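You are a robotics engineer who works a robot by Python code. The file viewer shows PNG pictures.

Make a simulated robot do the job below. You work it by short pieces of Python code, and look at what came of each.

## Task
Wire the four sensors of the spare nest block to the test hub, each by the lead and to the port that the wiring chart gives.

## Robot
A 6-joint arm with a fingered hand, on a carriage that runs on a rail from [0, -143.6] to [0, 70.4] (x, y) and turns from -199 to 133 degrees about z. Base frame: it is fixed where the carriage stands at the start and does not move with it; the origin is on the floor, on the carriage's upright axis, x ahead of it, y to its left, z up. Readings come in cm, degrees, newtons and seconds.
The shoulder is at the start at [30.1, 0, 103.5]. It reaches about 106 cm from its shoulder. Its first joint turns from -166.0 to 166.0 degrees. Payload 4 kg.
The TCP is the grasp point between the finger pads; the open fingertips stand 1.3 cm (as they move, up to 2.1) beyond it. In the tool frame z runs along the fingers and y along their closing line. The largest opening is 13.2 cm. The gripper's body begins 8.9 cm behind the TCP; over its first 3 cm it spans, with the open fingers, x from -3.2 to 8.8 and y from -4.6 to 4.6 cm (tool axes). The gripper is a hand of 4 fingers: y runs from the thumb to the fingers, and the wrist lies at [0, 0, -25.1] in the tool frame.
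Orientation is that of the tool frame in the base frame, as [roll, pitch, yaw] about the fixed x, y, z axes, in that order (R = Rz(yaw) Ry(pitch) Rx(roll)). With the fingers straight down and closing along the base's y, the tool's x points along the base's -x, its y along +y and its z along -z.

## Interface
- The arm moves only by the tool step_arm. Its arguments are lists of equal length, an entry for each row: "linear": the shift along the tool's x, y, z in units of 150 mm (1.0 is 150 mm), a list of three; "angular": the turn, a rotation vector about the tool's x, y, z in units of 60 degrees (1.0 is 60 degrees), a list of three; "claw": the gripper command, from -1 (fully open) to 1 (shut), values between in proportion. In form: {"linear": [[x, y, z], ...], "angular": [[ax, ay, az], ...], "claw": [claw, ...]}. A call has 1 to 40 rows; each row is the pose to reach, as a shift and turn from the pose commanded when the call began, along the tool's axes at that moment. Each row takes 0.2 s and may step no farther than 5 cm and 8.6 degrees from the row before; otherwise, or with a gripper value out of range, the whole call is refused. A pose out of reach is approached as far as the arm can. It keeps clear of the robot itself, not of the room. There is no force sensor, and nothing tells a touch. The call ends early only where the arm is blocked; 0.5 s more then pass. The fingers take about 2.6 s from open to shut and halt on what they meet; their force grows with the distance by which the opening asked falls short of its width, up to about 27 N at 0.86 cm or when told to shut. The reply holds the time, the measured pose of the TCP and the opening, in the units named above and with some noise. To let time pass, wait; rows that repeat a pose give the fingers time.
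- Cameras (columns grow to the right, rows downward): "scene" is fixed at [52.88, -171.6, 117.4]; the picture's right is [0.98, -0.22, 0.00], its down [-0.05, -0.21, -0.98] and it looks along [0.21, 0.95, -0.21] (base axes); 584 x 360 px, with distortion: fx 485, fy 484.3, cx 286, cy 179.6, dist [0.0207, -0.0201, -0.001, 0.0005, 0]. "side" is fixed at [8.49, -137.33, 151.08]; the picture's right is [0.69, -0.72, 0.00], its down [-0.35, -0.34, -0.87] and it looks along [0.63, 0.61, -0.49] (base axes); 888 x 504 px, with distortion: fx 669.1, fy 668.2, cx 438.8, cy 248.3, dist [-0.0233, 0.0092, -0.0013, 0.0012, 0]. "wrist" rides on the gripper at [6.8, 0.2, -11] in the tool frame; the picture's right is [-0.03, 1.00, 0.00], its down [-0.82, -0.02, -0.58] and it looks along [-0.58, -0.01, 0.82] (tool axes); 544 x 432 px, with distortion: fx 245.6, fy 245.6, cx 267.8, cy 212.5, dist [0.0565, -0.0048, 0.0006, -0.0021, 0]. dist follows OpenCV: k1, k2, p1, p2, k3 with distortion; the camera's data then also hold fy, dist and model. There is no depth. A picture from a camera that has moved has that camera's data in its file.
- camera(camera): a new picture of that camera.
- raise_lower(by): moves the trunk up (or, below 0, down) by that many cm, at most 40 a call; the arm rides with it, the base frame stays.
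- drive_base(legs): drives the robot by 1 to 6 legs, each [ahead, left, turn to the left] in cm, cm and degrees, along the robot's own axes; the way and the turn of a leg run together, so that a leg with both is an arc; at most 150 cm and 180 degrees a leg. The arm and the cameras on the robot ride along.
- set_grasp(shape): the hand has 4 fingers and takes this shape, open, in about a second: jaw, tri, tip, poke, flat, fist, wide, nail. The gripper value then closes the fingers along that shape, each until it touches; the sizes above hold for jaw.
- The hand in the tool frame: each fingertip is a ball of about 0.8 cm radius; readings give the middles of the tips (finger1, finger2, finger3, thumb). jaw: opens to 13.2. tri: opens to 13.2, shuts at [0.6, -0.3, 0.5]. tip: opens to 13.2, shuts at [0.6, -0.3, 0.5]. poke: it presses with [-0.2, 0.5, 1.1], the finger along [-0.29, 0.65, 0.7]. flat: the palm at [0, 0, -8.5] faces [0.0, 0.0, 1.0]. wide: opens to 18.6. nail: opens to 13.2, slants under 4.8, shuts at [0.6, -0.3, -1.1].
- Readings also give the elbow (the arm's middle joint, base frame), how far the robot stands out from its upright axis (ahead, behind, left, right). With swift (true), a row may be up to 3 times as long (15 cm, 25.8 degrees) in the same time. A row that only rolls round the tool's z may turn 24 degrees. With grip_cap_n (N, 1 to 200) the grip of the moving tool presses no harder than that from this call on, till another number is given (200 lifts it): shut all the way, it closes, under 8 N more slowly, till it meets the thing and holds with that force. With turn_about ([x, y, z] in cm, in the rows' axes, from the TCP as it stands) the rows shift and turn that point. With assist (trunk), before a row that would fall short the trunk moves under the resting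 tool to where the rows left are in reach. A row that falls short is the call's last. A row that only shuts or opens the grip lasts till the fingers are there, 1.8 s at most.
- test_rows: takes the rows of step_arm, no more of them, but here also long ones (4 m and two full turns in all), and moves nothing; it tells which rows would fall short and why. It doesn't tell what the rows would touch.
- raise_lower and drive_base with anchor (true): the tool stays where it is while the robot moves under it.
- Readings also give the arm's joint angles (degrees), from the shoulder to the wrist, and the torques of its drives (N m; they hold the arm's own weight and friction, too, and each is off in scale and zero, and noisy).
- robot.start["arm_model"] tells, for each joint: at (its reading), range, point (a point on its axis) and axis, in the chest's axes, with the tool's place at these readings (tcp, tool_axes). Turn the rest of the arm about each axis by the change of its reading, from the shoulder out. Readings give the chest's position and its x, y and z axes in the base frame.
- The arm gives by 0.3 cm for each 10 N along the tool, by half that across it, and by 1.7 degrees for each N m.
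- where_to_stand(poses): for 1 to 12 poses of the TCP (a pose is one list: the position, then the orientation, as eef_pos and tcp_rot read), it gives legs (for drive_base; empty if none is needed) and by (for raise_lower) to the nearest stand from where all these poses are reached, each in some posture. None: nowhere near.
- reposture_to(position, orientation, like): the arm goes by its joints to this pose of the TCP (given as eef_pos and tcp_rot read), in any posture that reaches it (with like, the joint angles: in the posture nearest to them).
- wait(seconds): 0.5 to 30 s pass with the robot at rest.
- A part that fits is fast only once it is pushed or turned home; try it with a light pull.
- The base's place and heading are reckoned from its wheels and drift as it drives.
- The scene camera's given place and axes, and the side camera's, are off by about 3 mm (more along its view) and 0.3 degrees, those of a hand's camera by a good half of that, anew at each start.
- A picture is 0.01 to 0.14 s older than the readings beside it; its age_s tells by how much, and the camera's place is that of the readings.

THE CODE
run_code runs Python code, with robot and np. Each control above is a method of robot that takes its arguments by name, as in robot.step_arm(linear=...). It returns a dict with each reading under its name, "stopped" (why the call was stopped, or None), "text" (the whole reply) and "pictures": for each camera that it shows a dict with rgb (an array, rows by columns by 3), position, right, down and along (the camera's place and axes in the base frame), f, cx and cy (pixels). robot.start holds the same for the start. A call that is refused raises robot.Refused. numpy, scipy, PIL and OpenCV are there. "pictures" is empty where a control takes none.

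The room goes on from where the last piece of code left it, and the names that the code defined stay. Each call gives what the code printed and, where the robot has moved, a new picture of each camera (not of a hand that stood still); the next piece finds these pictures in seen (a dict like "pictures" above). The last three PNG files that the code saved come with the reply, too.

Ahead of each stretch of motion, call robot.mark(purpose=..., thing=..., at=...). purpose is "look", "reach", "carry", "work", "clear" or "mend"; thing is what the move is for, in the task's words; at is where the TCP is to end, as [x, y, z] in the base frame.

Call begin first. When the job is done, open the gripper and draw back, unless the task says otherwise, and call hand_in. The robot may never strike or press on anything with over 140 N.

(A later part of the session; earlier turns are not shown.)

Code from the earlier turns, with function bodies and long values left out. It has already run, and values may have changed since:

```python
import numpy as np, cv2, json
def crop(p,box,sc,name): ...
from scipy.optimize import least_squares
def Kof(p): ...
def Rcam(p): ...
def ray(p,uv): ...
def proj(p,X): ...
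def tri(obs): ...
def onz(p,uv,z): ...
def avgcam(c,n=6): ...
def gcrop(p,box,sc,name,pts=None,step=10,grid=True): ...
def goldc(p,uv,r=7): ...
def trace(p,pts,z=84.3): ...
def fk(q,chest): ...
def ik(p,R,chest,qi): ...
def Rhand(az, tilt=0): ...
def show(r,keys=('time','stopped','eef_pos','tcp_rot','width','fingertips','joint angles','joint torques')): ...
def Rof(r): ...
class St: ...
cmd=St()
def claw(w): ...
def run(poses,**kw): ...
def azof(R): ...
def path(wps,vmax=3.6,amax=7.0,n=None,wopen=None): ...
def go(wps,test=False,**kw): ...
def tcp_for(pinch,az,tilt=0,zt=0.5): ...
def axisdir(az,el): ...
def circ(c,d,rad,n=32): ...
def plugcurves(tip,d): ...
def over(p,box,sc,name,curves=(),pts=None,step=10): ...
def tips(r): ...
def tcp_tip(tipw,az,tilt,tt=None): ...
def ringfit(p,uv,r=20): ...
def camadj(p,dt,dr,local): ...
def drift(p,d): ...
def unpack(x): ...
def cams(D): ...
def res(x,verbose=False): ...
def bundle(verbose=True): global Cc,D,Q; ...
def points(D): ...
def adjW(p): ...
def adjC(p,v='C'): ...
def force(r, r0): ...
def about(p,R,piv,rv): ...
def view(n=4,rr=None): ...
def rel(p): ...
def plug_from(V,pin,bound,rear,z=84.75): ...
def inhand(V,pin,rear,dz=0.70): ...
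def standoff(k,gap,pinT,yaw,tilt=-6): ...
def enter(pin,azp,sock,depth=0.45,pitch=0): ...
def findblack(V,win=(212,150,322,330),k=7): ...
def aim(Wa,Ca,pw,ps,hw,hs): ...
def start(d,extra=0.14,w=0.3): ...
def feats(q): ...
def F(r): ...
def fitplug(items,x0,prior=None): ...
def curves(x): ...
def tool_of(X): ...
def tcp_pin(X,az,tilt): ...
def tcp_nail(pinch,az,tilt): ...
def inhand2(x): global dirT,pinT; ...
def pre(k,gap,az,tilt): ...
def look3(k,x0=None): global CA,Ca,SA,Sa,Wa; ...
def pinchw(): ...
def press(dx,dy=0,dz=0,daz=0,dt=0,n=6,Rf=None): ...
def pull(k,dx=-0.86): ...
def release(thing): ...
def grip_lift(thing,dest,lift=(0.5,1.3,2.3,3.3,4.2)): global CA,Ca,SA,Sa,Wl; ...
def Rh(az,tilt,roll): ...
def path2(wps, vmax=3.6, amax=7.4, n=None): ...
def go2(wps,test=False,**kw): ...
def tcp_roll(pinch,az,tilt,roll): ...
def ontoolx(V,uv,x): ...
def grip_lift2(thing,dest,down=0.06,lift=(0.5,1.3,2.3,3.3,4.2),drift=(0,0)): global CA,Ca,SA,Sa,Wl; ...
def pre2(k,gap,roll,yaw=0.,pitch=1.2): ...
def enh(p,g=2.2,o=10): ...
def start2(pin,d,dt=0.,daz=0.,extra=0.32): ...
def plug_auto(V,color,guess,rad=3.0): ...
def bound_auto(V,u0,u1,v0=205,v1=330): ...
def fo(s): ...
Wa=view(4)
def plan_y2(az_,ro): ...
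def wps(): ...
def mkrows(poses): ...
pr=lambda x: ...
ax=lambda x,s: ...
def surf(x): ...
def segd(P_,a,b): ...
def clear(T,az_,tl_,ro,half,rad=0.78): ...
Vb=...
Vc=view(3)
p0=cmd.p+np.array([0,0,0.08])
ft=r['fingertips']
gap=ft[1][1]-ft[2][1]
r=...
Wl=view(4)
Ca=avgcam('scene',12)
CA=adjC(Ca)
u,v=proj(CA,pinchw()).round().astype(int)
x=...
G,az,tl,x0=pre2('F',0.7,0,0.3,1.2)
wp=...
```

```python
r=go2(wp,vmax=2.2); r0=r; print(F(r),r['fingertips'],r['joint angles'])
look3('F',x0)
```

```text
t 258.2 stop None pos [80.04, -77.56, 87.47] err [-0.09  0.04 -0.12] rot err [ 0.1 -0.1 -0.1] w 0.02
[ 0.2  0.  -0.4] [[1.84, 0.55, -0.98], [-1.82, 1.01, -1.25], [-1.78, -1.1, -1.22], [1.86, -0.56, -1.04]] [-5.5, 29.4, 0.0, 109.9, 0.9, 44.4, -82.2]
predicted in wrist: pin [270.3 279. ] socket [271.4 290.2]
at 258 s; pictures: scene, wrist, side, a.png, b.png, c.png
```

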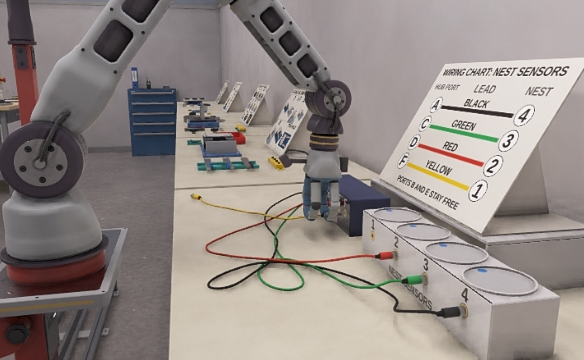

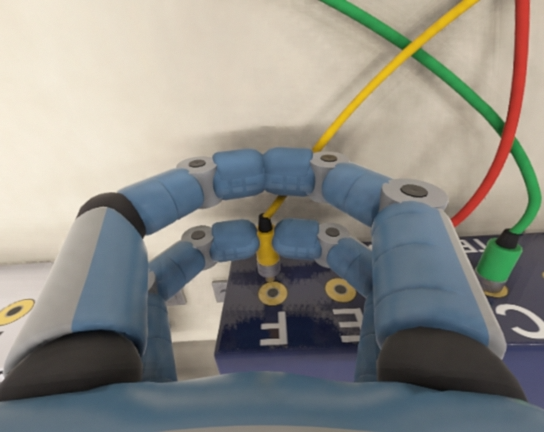

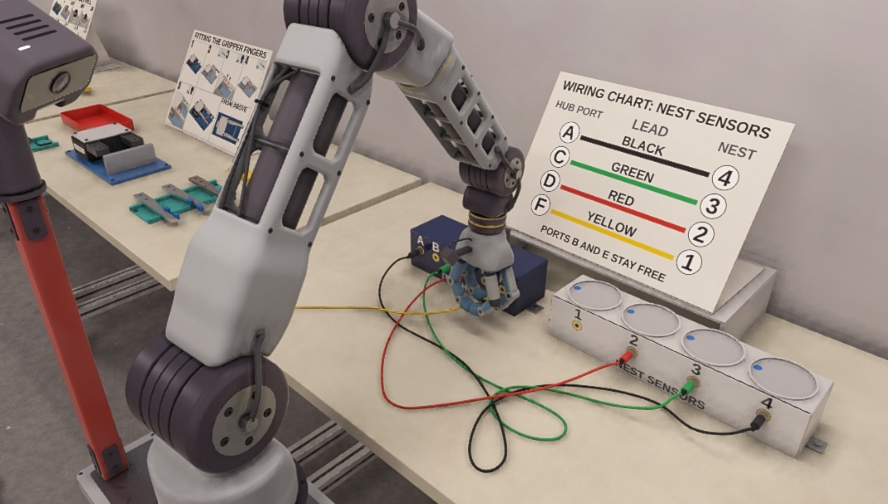

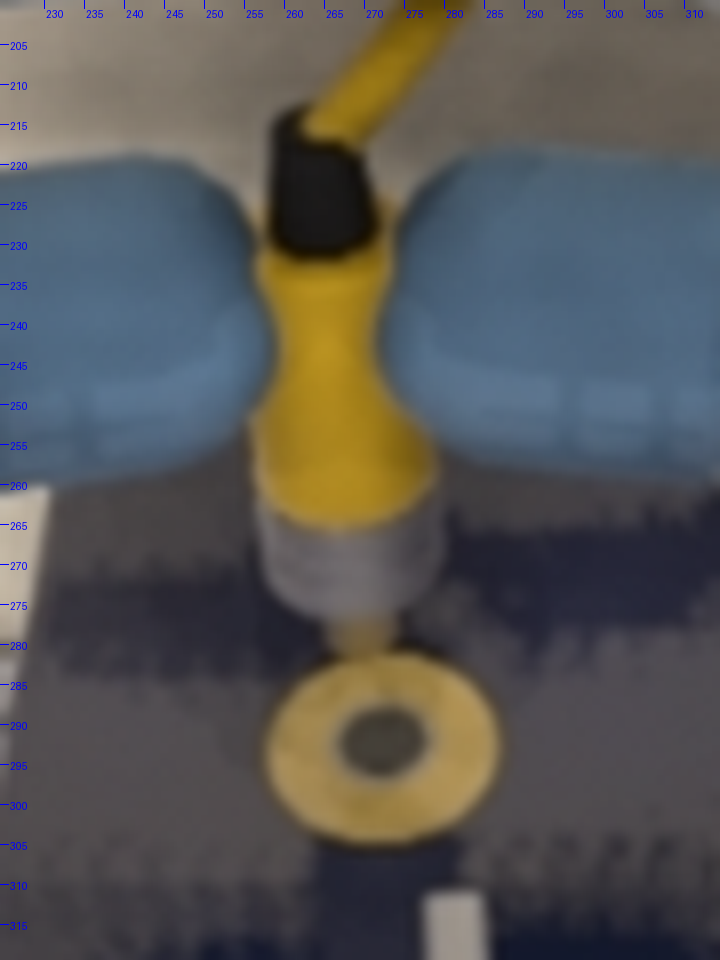

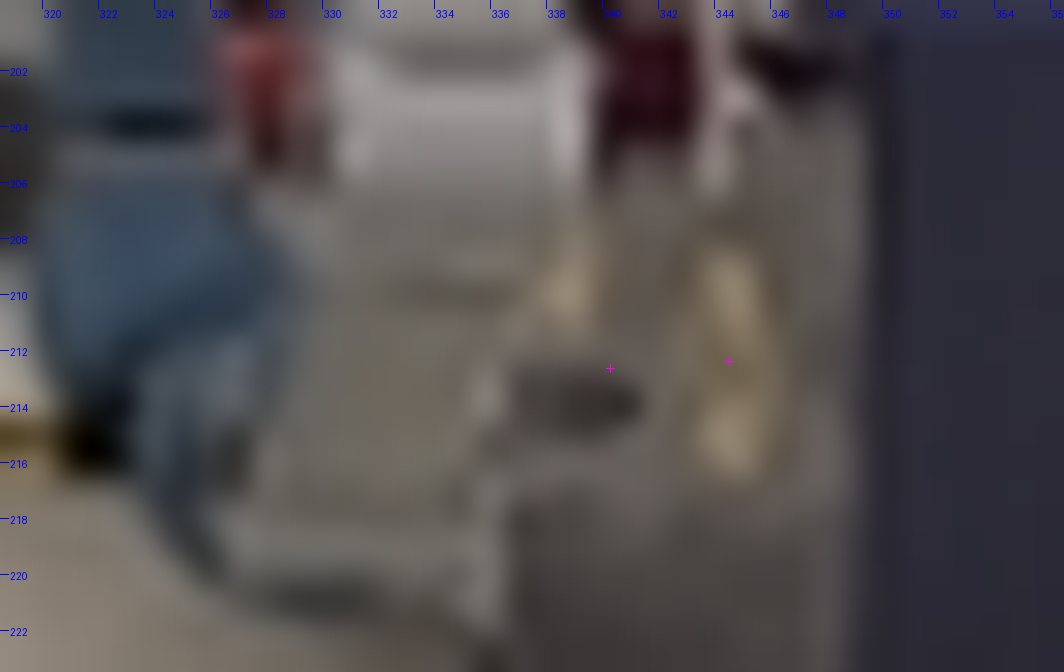

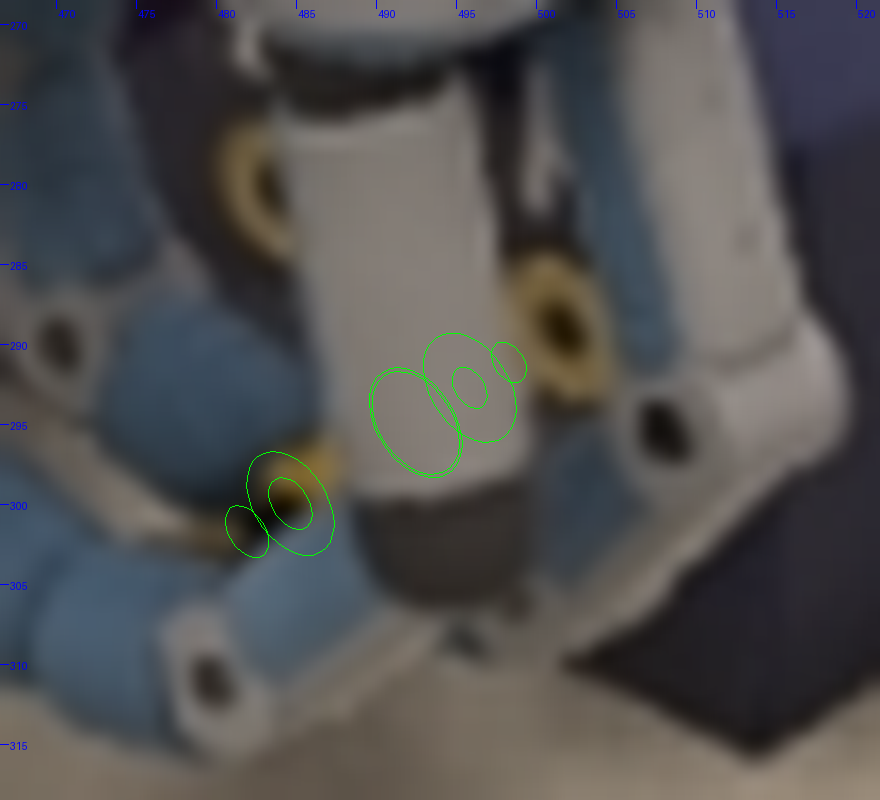

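```python
Ca=avgcam('scene',20); CA=adjC(Ca); print(proj(CA,Q['F']))
d=aim(Wa,Ca,(269.7,278.2),(340.2,213.8),(272.3,292.2),(344.7,212.5))
W2=dict(Wa)
def fo(s):
    W2['position']=Wa['position']+s; return np.r_[(proj(W2,Q['F'])-(272.3,292.2))/0.3,(s-np.array([0,0.03,-.13]))/np.array([.06,.07,.08])]
s=least_squares(fo,[0,0,0.]).x; print(s); W2['position']=Wa['position']+s
x=fitplug([(W2,'pin',(269.7,278.2),.6),(W2,'tailc',(263.5,215.3),.7),(W2,'bound',(267,265.6),.5),(CA,'pin',(340.2,213.8),.3),(CA,'tailc',(320.7,215.2),.5)],x0); print(Q['F']-x[:3])
over(enh(CA,1.8),(316,203,350,223),30,'a.png',curves(x),pts=Q['F'][None],step=2)
```

```text
[344.55585573 212.39827999]
pin [ 84.97 -77.74  88.59] socket [ 85.97 -77.66  88.77] d [1.01 0.08 0.19] [array([-0.1, -1.3]), array([ 0.2, -0.3])] [array([-0.1, -1. ]), array([ 0.2, -0.2])]
[-0.00994086 -0.04556429 -0.1443966 ]
pin [ 84.92 -77.78  88.57] az -0.1 pitch 0.6 res [-0.  -0.  -0.   0.3  0.5  0.4 -0.4 -0.1 -0.1]
[0.96384341 0.07834061 0.19641324]
at 258 s; pictures: a.png
```

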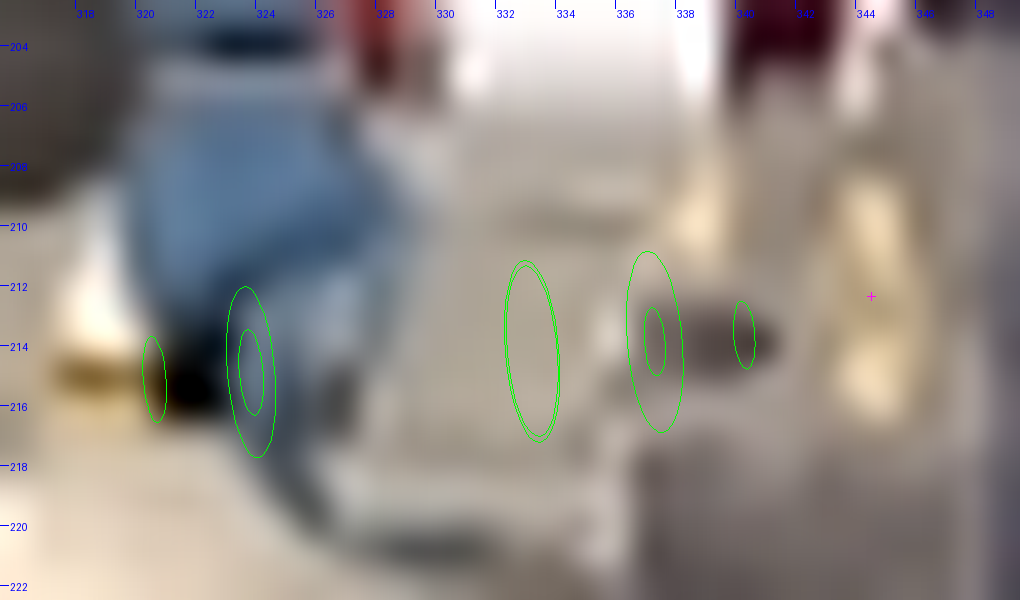

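```python
robot.mark(purpose='work',thing='yellow lead plug into hub port F',at=[float(v) for v in (cmd.p+[2.3,0.1,0.25]).round(1)])
r=start2(x[:3],np.array([0.98,0.08,0.195]))
look3('F')
```

```text
t 259.5 stop None pos [81.2, -77.57, 87.75] err [-0.23 -0.05 -0.04] rot err [0.1 0.2 0. ] w 0.02
F [ 3.5 -0.5  0.3] [ 3.8 -0.4 -0.6] [[1.84, 0.55, -0.98], [-1.82, 1.01, -1.25], [-1.78, -1.1, -1.22], [1.86, -0.56, -1.04]]
at 260 s; pictures: scene, wrist, side, a.png, b.png, c.png
```

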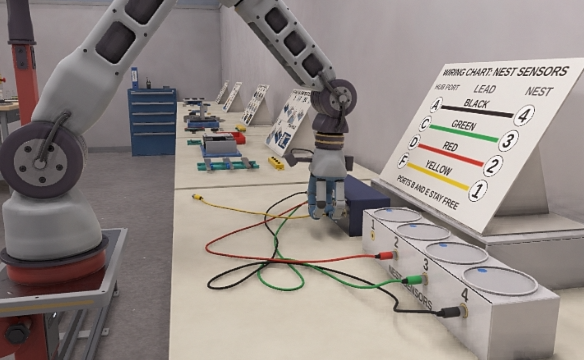

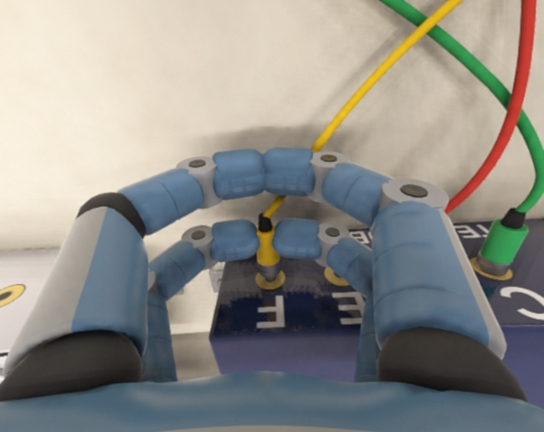

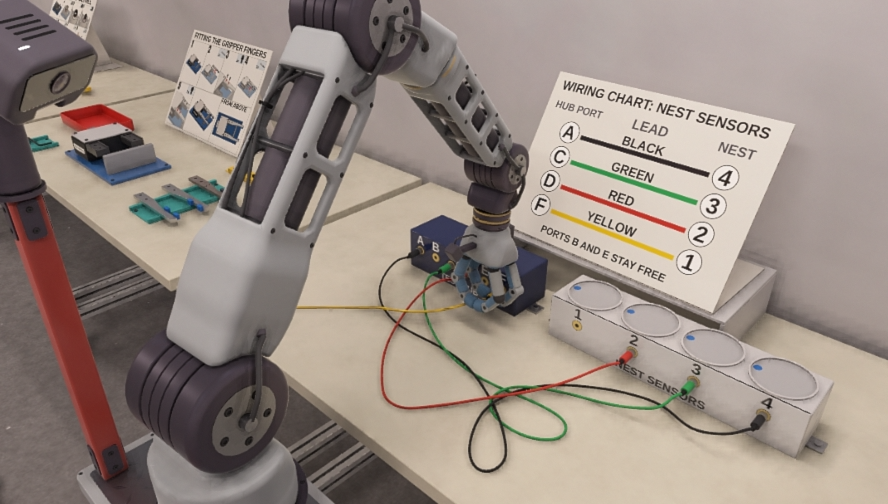

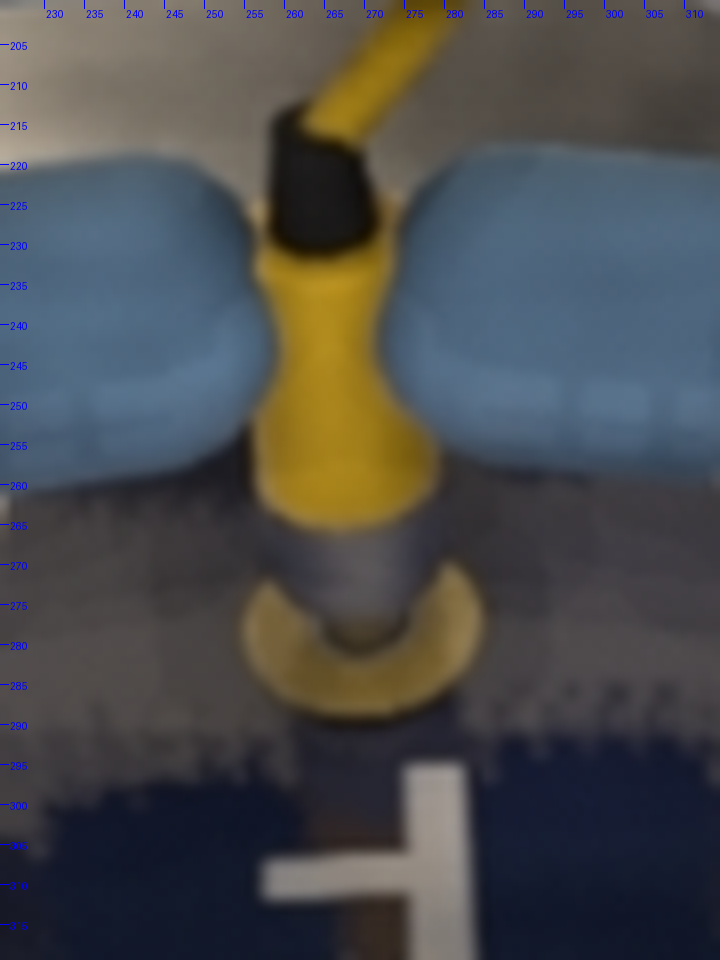

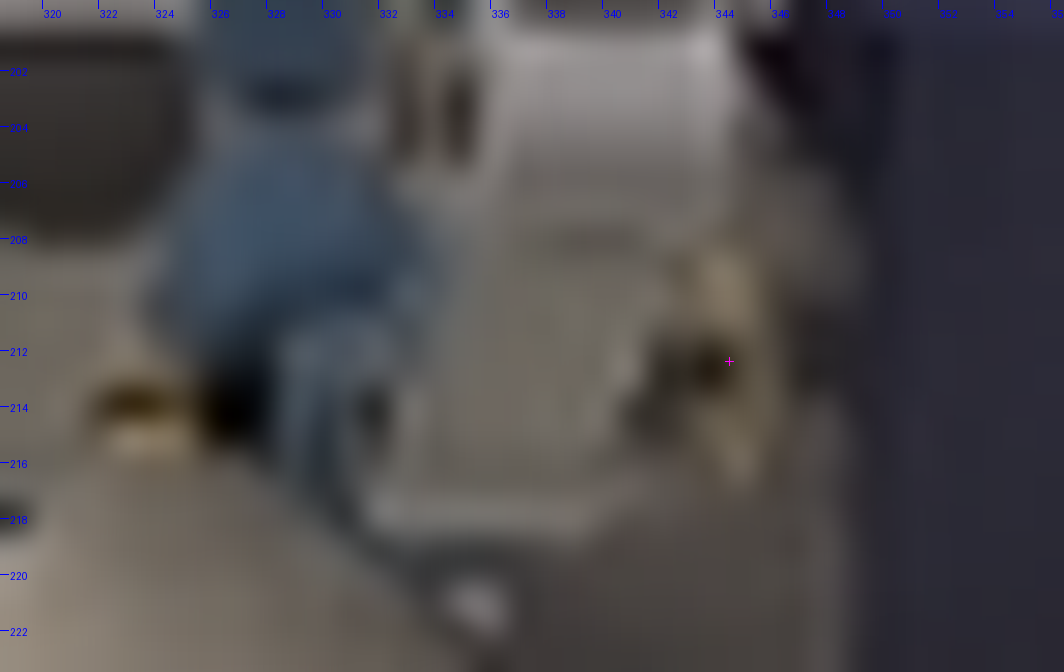

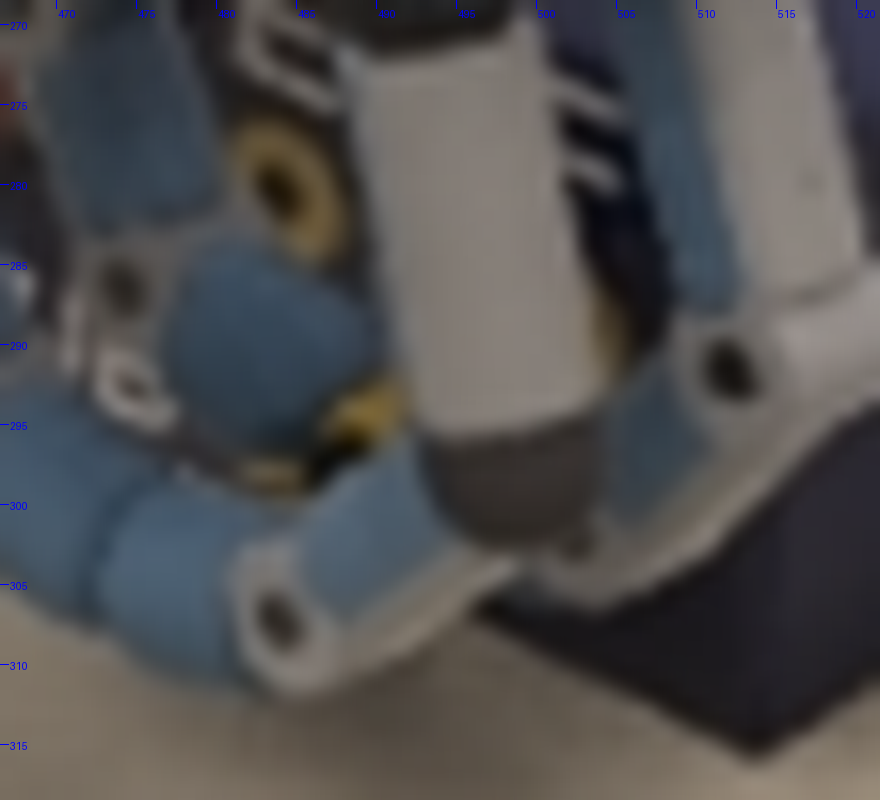

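```python
r=press(1.15,0.02,0.08,0.5,0)
look3('F')
```

```text
t 261.0 stop None pos [81.9, -77.56, 87.88] err [-0.68 -0.04  0.01] rot err [0.  0.6 0. ] w 0.02
F [13.  -1.  -1.4] [[1.84, 0.55, -0.98], [-1.82, 1.01, -1.25], [-1.78, -1.1, -1.22], [1.86, -0.56, -1.04]]
at 261 s; pictures: scene, wrist, side, a.png, b.png, c.png
```

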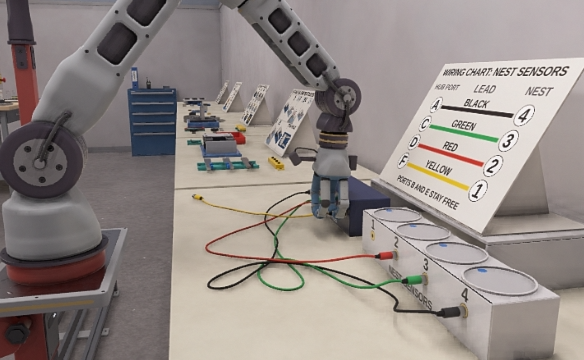

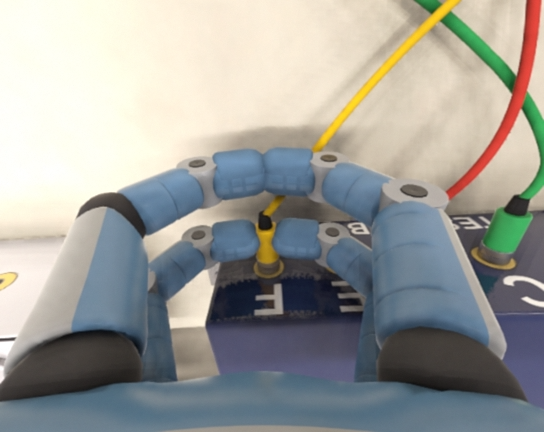

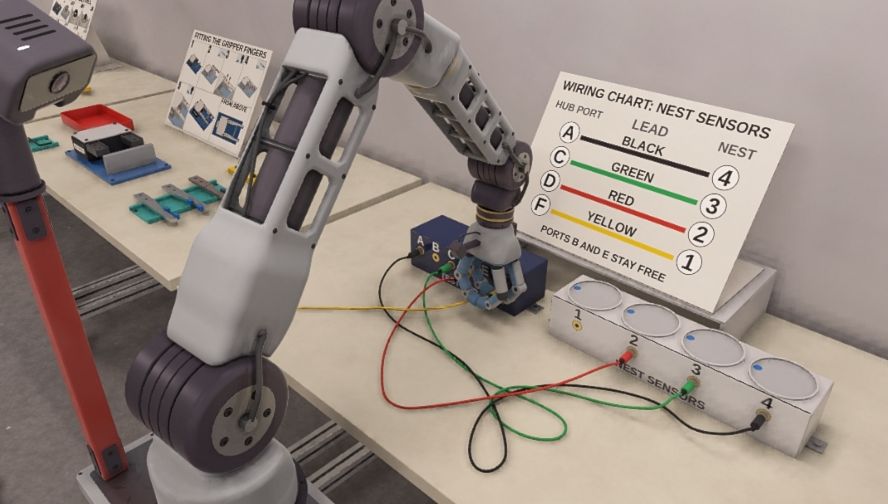

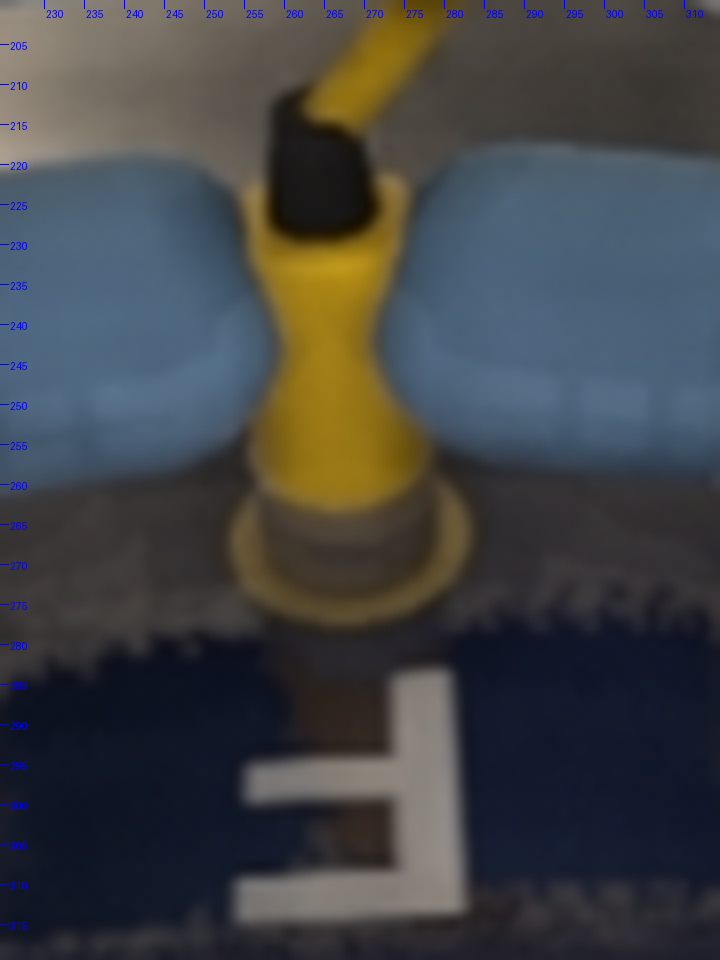

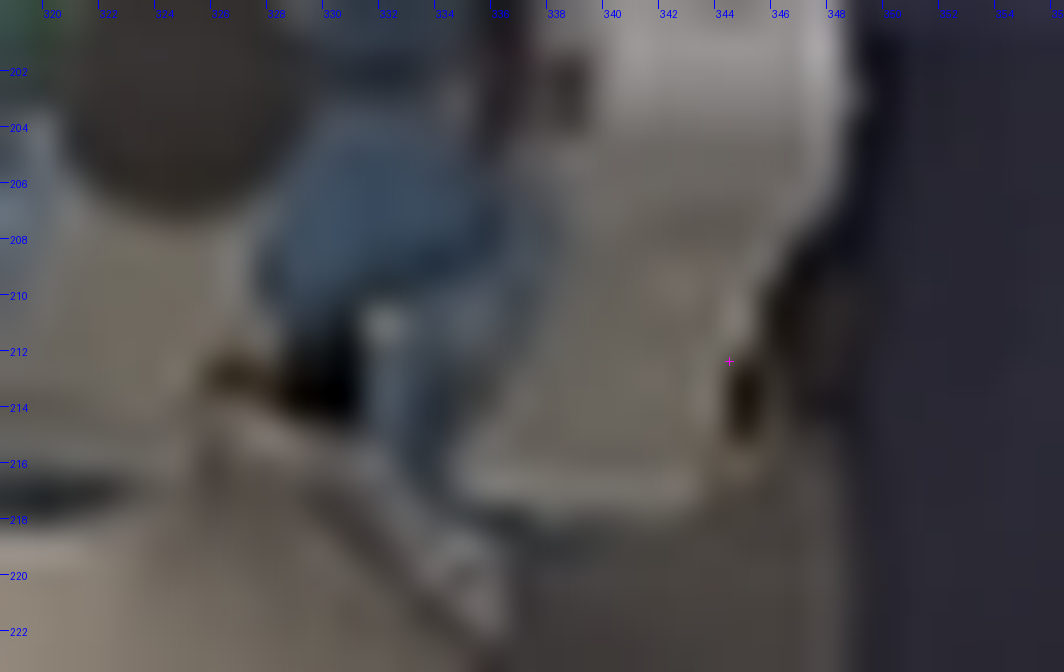

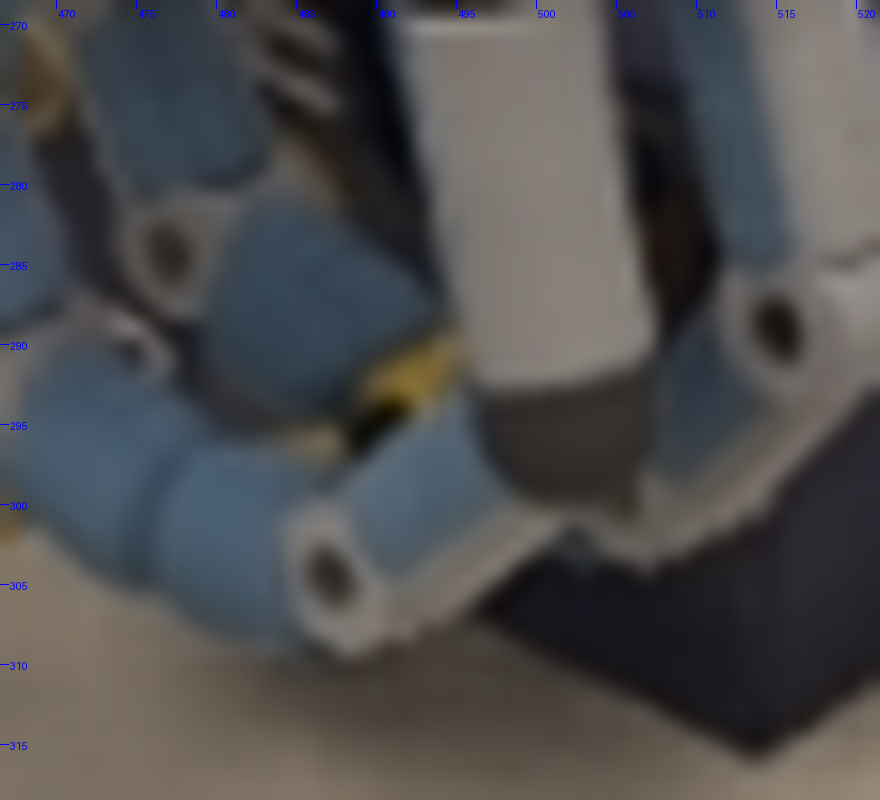

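```python
f=pull('yellow lead plug in hub port F',dx=-0.93)
Wa=view(4); gcrop(Wa,(225,200,315,320),7,'a.png',step=5)
Ca=avgcam('scene',16); CA=adjC(Ca); gcrop(Ca,(182,186,226,212),28,'b.png',step=2)
gcrop(Ca,(170,175,400,300),6,'c.png')
```

```text
t 261.9 stop None pos [81.73, -77.46, 87.82] err [ 0.08  0.06 -0.05] rot err [ 0.1 -0.   0. ] w 0.02
pull F [-5.1 -0.6  0.2]
at 262 s; pictures: scene, wrist, side, a.png, b.png, c.png
```

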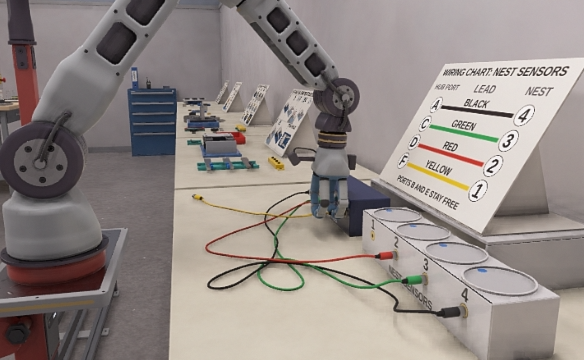

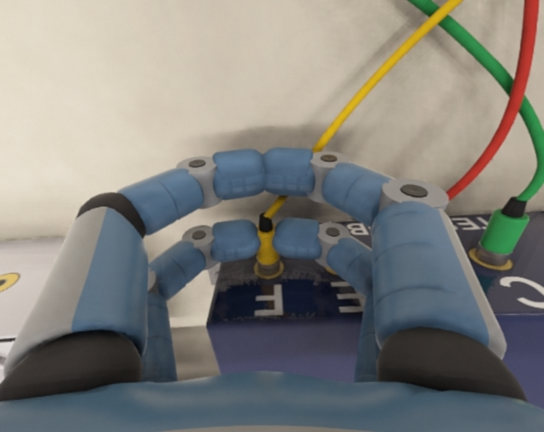

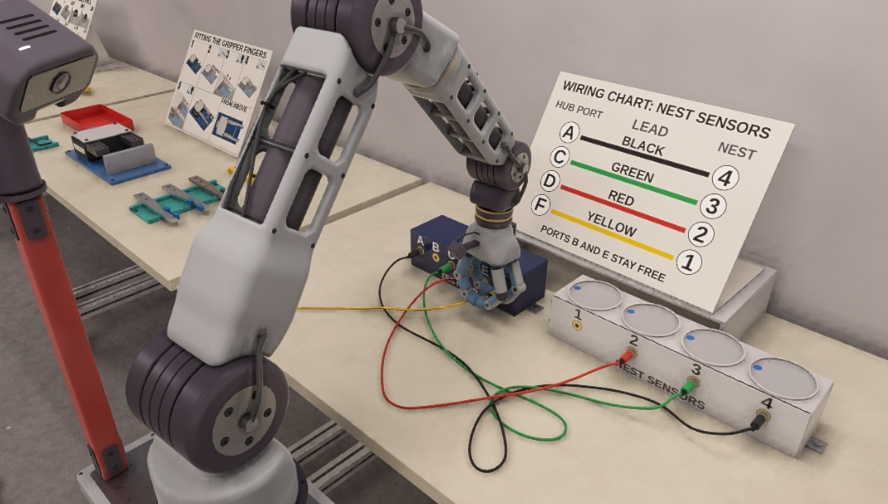

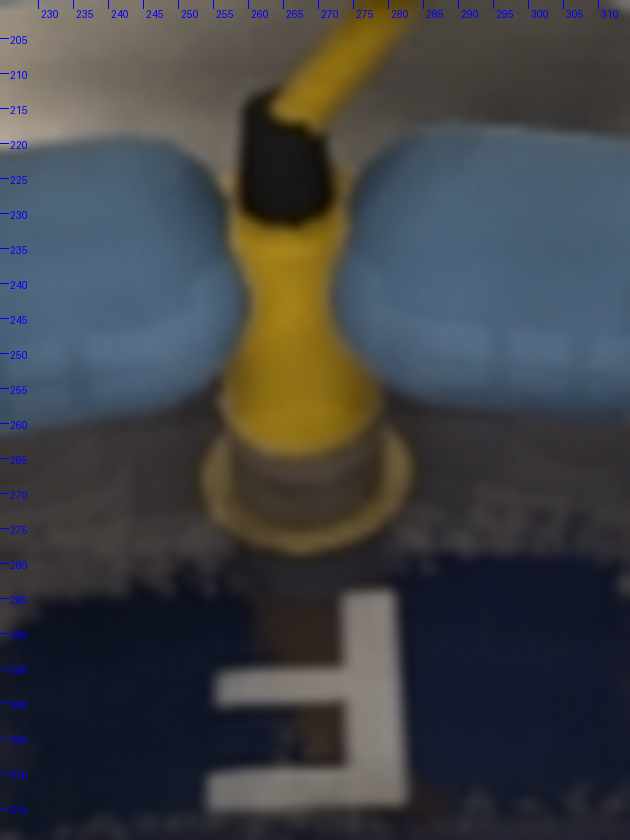

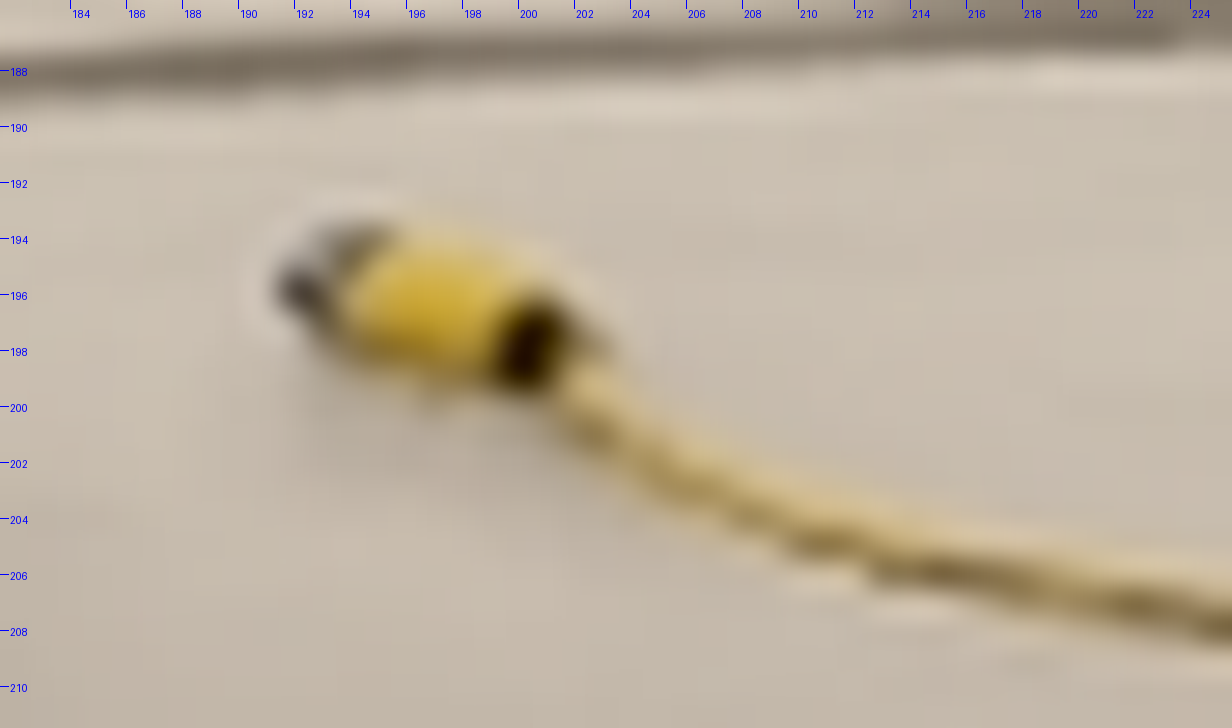

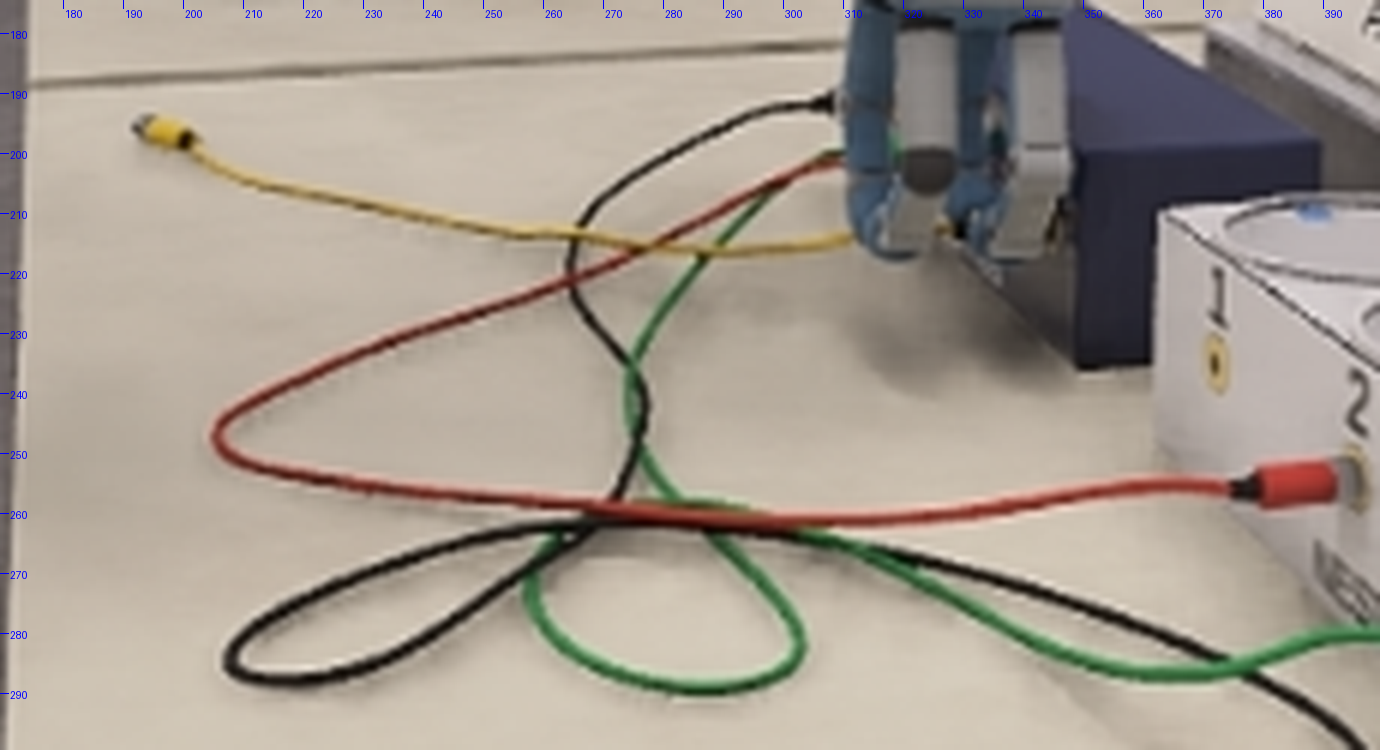

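```python
a=onz(CA,(192.2,195.6),84.95); b=onz(CA,(200.7,198.2),84.95); print(a,b)
dx=b[0]-a[0]; azp=180-np.degrees(np.arccos(min(1,dx/4.3))); print('az by length',azp,'az by ends',np.degrees(np.arctan2(*(a-b)[[1,0]])))
P=a*0.36+b*0.64; ah=azp-3
T=tcp_roll(P,ah,-8,0); H=(T[0],T[1],87.0); print(T)
def wps(): return [(cmd.p[0]-0.3,cmd.p[1],90.7,cmd.az,cmd.tilt,0,2.0),(77,-73,94.2,14,-5,0,2.0),(66,-55,94.5,72,-7,0,2.0),(H[0]+1.2,H[1]-1.5,90.3,ah-7,-8,0,2.0),(*H,ah,-8,0,2.0)]
t=go2(wps()+[(H[0],H[1],83.85,ah,-8,0,2.0),(H[0]+1,H[1]-1,88.2,ah,-8,0,0)],test=True)
if 'every row is in reach' in t['text']:
    r=release('yellow lead plug in hub port F')
    robot.mark(purpose='reach',thing='second yellow lead plug',at=[float(T[0].round(1)),float(T[1].round(1)),83.9])
    r=go2(wps()); print(F(r),r['fingertips'],r['joint angles'])
    V=view(4); gcrop(V,(190,140,350,290),8,'a.png',step=5)
```

```text
[ 55.04795135 -40.2194238   84.95      ] [ 57.19223945 -43.63368278  84.95      ]
az by length 119.91215595097546 az by ends 122.13042705862559
[ 57.37638231 -44.13050288  84.11121671]
25 every row is in reach
fingertips at the last pose, as now bent (base frame): [[58.6, -46.9, 89.5], [56.5, -43.9, 89.2], [58.4, -43.0, 89.2], [59.5, -46.4, 89.5]]
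t 263.3 stop None pos [81.71, -77.49, 87.78] err [-0.09  0.03 -0.09] rot err [ 0.   0.1 -0.2] w 2.01
t 268.1 stop None pos [57.34, -44.19, 86.99] err [-0.04 -0.06 -0.01] rot err [-0.1  0.  -0. ] w 2.06
[ 0.1  0.2 -0.9] [[1.82, 1.81, -1.03], [-1.79, 1.89, -1.08], [-1.79, -1.77, -1.07], [1.78, -1.79, -1.13]] [-58.5, 27.3, 0.0, 115.4, -10.3, 42.1, -140.5]
at 268 s; pictures: scene, wrist, side, a.png
```

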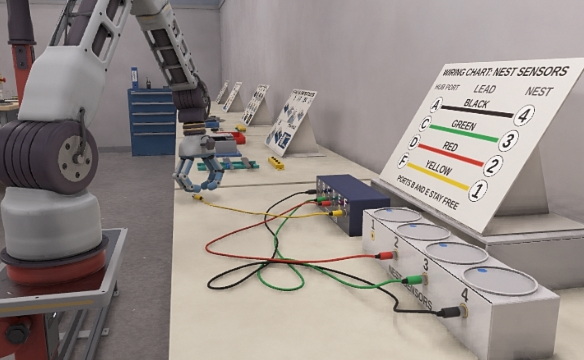

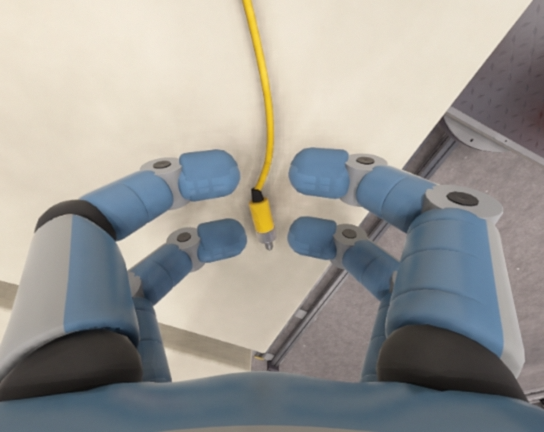

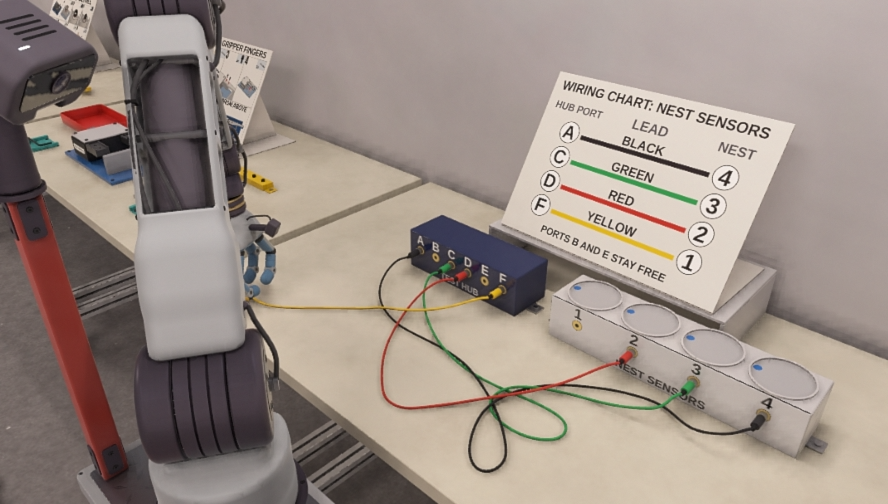

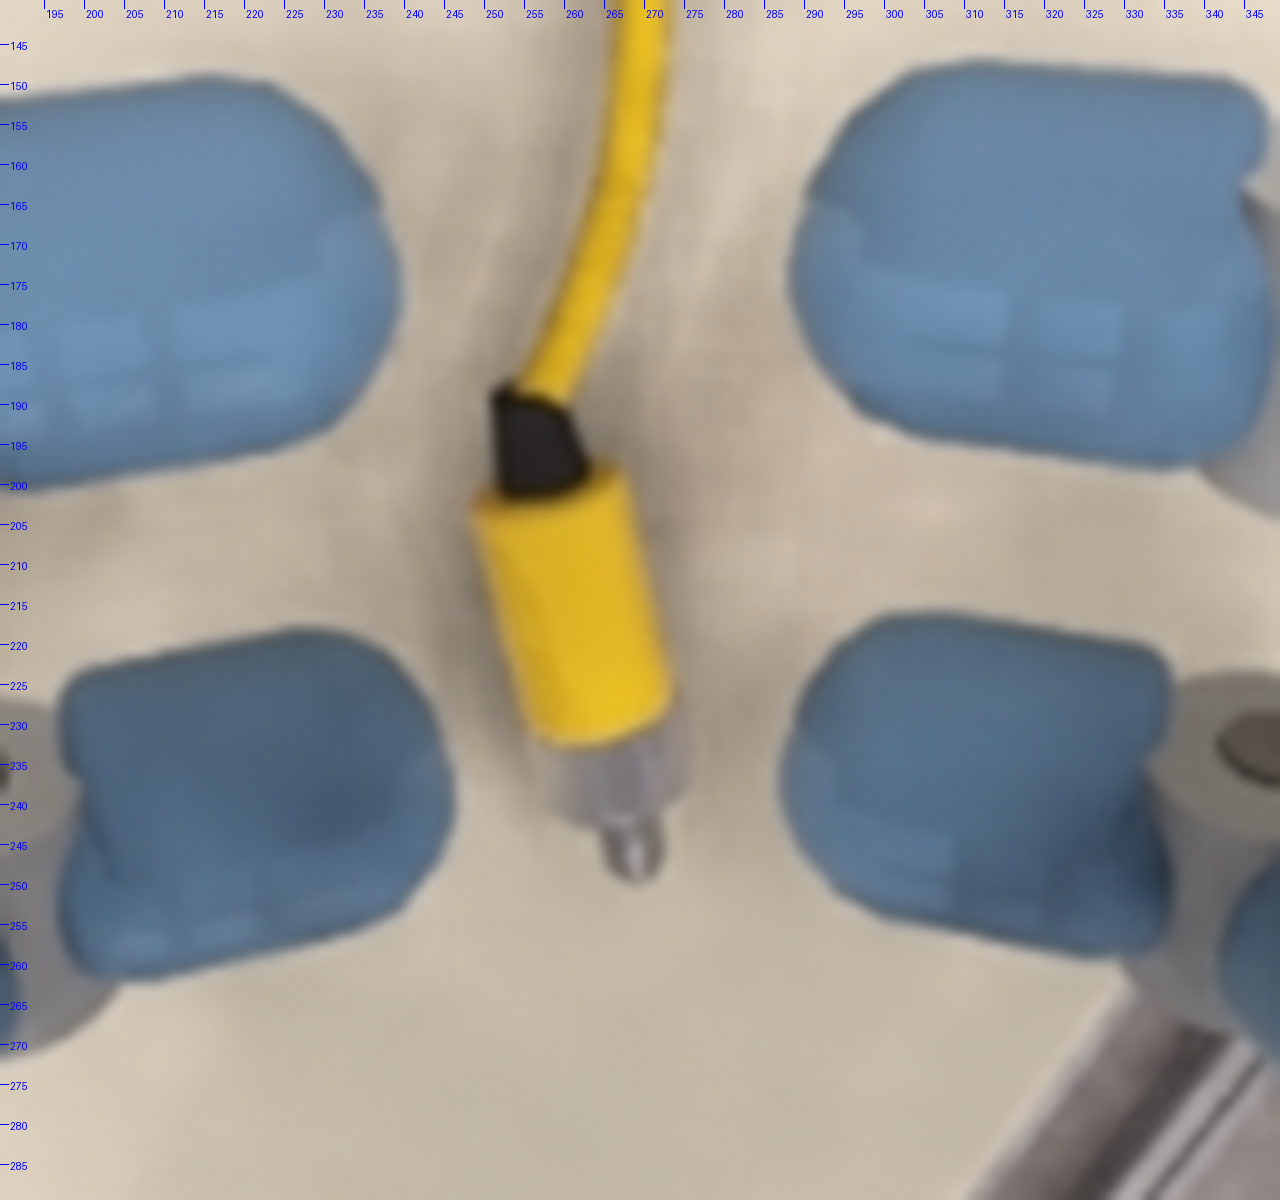

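```python
y1=fitplug([(V,'pin',(268.8,246.2),.5),(V,'tailc',(255.7,189),.5),(V,'bound',(264,232.3),.5),(V,'rear',(258,203),.7)],np.array([55.0,-40.2,84.95,125,0.]),pr)
pinch,azp=plug_from(V,(268.8,246.2),(264,232.3),(258,203),84.95); print(ax(y1,3.0))
ah=y1[3]-3.5; T=tcp_roll((pinch+ax(y1,3.0))/2,ah,-8,0); T[2]=83.86
r=go2([(T[0],T[1],85.6,ah,-8,0,2.0),(*T,ah,-8,0,2.0)],vmax=1.0); f=F(r); print(f,r['fingertips'])
V2=view(2); print(plug_auto(V2,'yellow',pinch),pinch)
o=plug_auto(V2,'yellow',pinch)
if o and np.linalg.norm(o[0][0][:2]-pinch[:2])<0.6 and f[2]>-8:
    r=grip_lift2('second yellow lead plug to nest socket 1',[81.5,-93.0,87.6],down=0,drift=(1.1,-1.4))
else: gcrop(V2,(200,170,350,320),6,'a.png',step=5)
```

```text
pin [ 55.07 -39.96  84.95] az 126.3 pitch -0.0 res [ 0.1  0.8 -0.2 -0.5  0.4  0.3 -0.1 -0. ]
pin-bound 1.51 body 2.07 az 125.9 pinch [ 56.67 -42.14  84.95]
[ 56.70552585 -42.18444931  84.94968522]
t 269.5 stop None pos [57.79, -43.82, 83.95] err [-0.03 -0.03  0.09] rot err [-0.2  0.1  0. ] w 2.04
[ 0.1  0.6 -4.3] [[1.82, 1.81, -1.03], [-1.78, 1.82, -1.12], [-1.79, -1.77, -1.07], [1.78, -1.79, -1.13]]
[(array([ 56.55, -42.03,  85.  ]), np.float64(125.7), np.int32(830), array([1.18, 2.22]))] [ 56.67202584 -42.14154652  84.95      ]
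t 271.3 stop None pos [57.77, -43.85, 83.93] err [-0.05 -0.06  0.07] rot err [-0.1  0.  -0.1] w 0.0
[ 1.2  0.3 -3.7] [[1.77, 0.56, -0.92], [-1.78, 1.43, -1.13], [-1.8, -1.35, -1.1], [1.78, -0.61, -0.83]]
t 272.2 stop None pos [57.63, -43.88, 83.92] err [-0.19 -0.09 -0.02] rot err [-0.1  0.  -0.1] w 0.0
[ 0.3 -0.1 -1.2] [[1.86, 0.56, -1.07], [-1.82, 0.99, -1.36], [-1.78, -1.05, -1.18], [1.82, -0.41, -1.11]]
t 273.8 stop None pos [58.86, -45.21, 88.17] err [-0.06 -0.02  0.03] rot err [-0.1  0.   0. ] w 0.0
[ 0.5 -0.5  0.6] [[1.86, 0.56, -1.07], [-1.82, 0.99, -1.36], [-1.78, -1.05, -1.18], [1.82, -0.41, -1.11]]
at 274 s; pictures: scene, wrist, side, a.png, b.png, c.png
```

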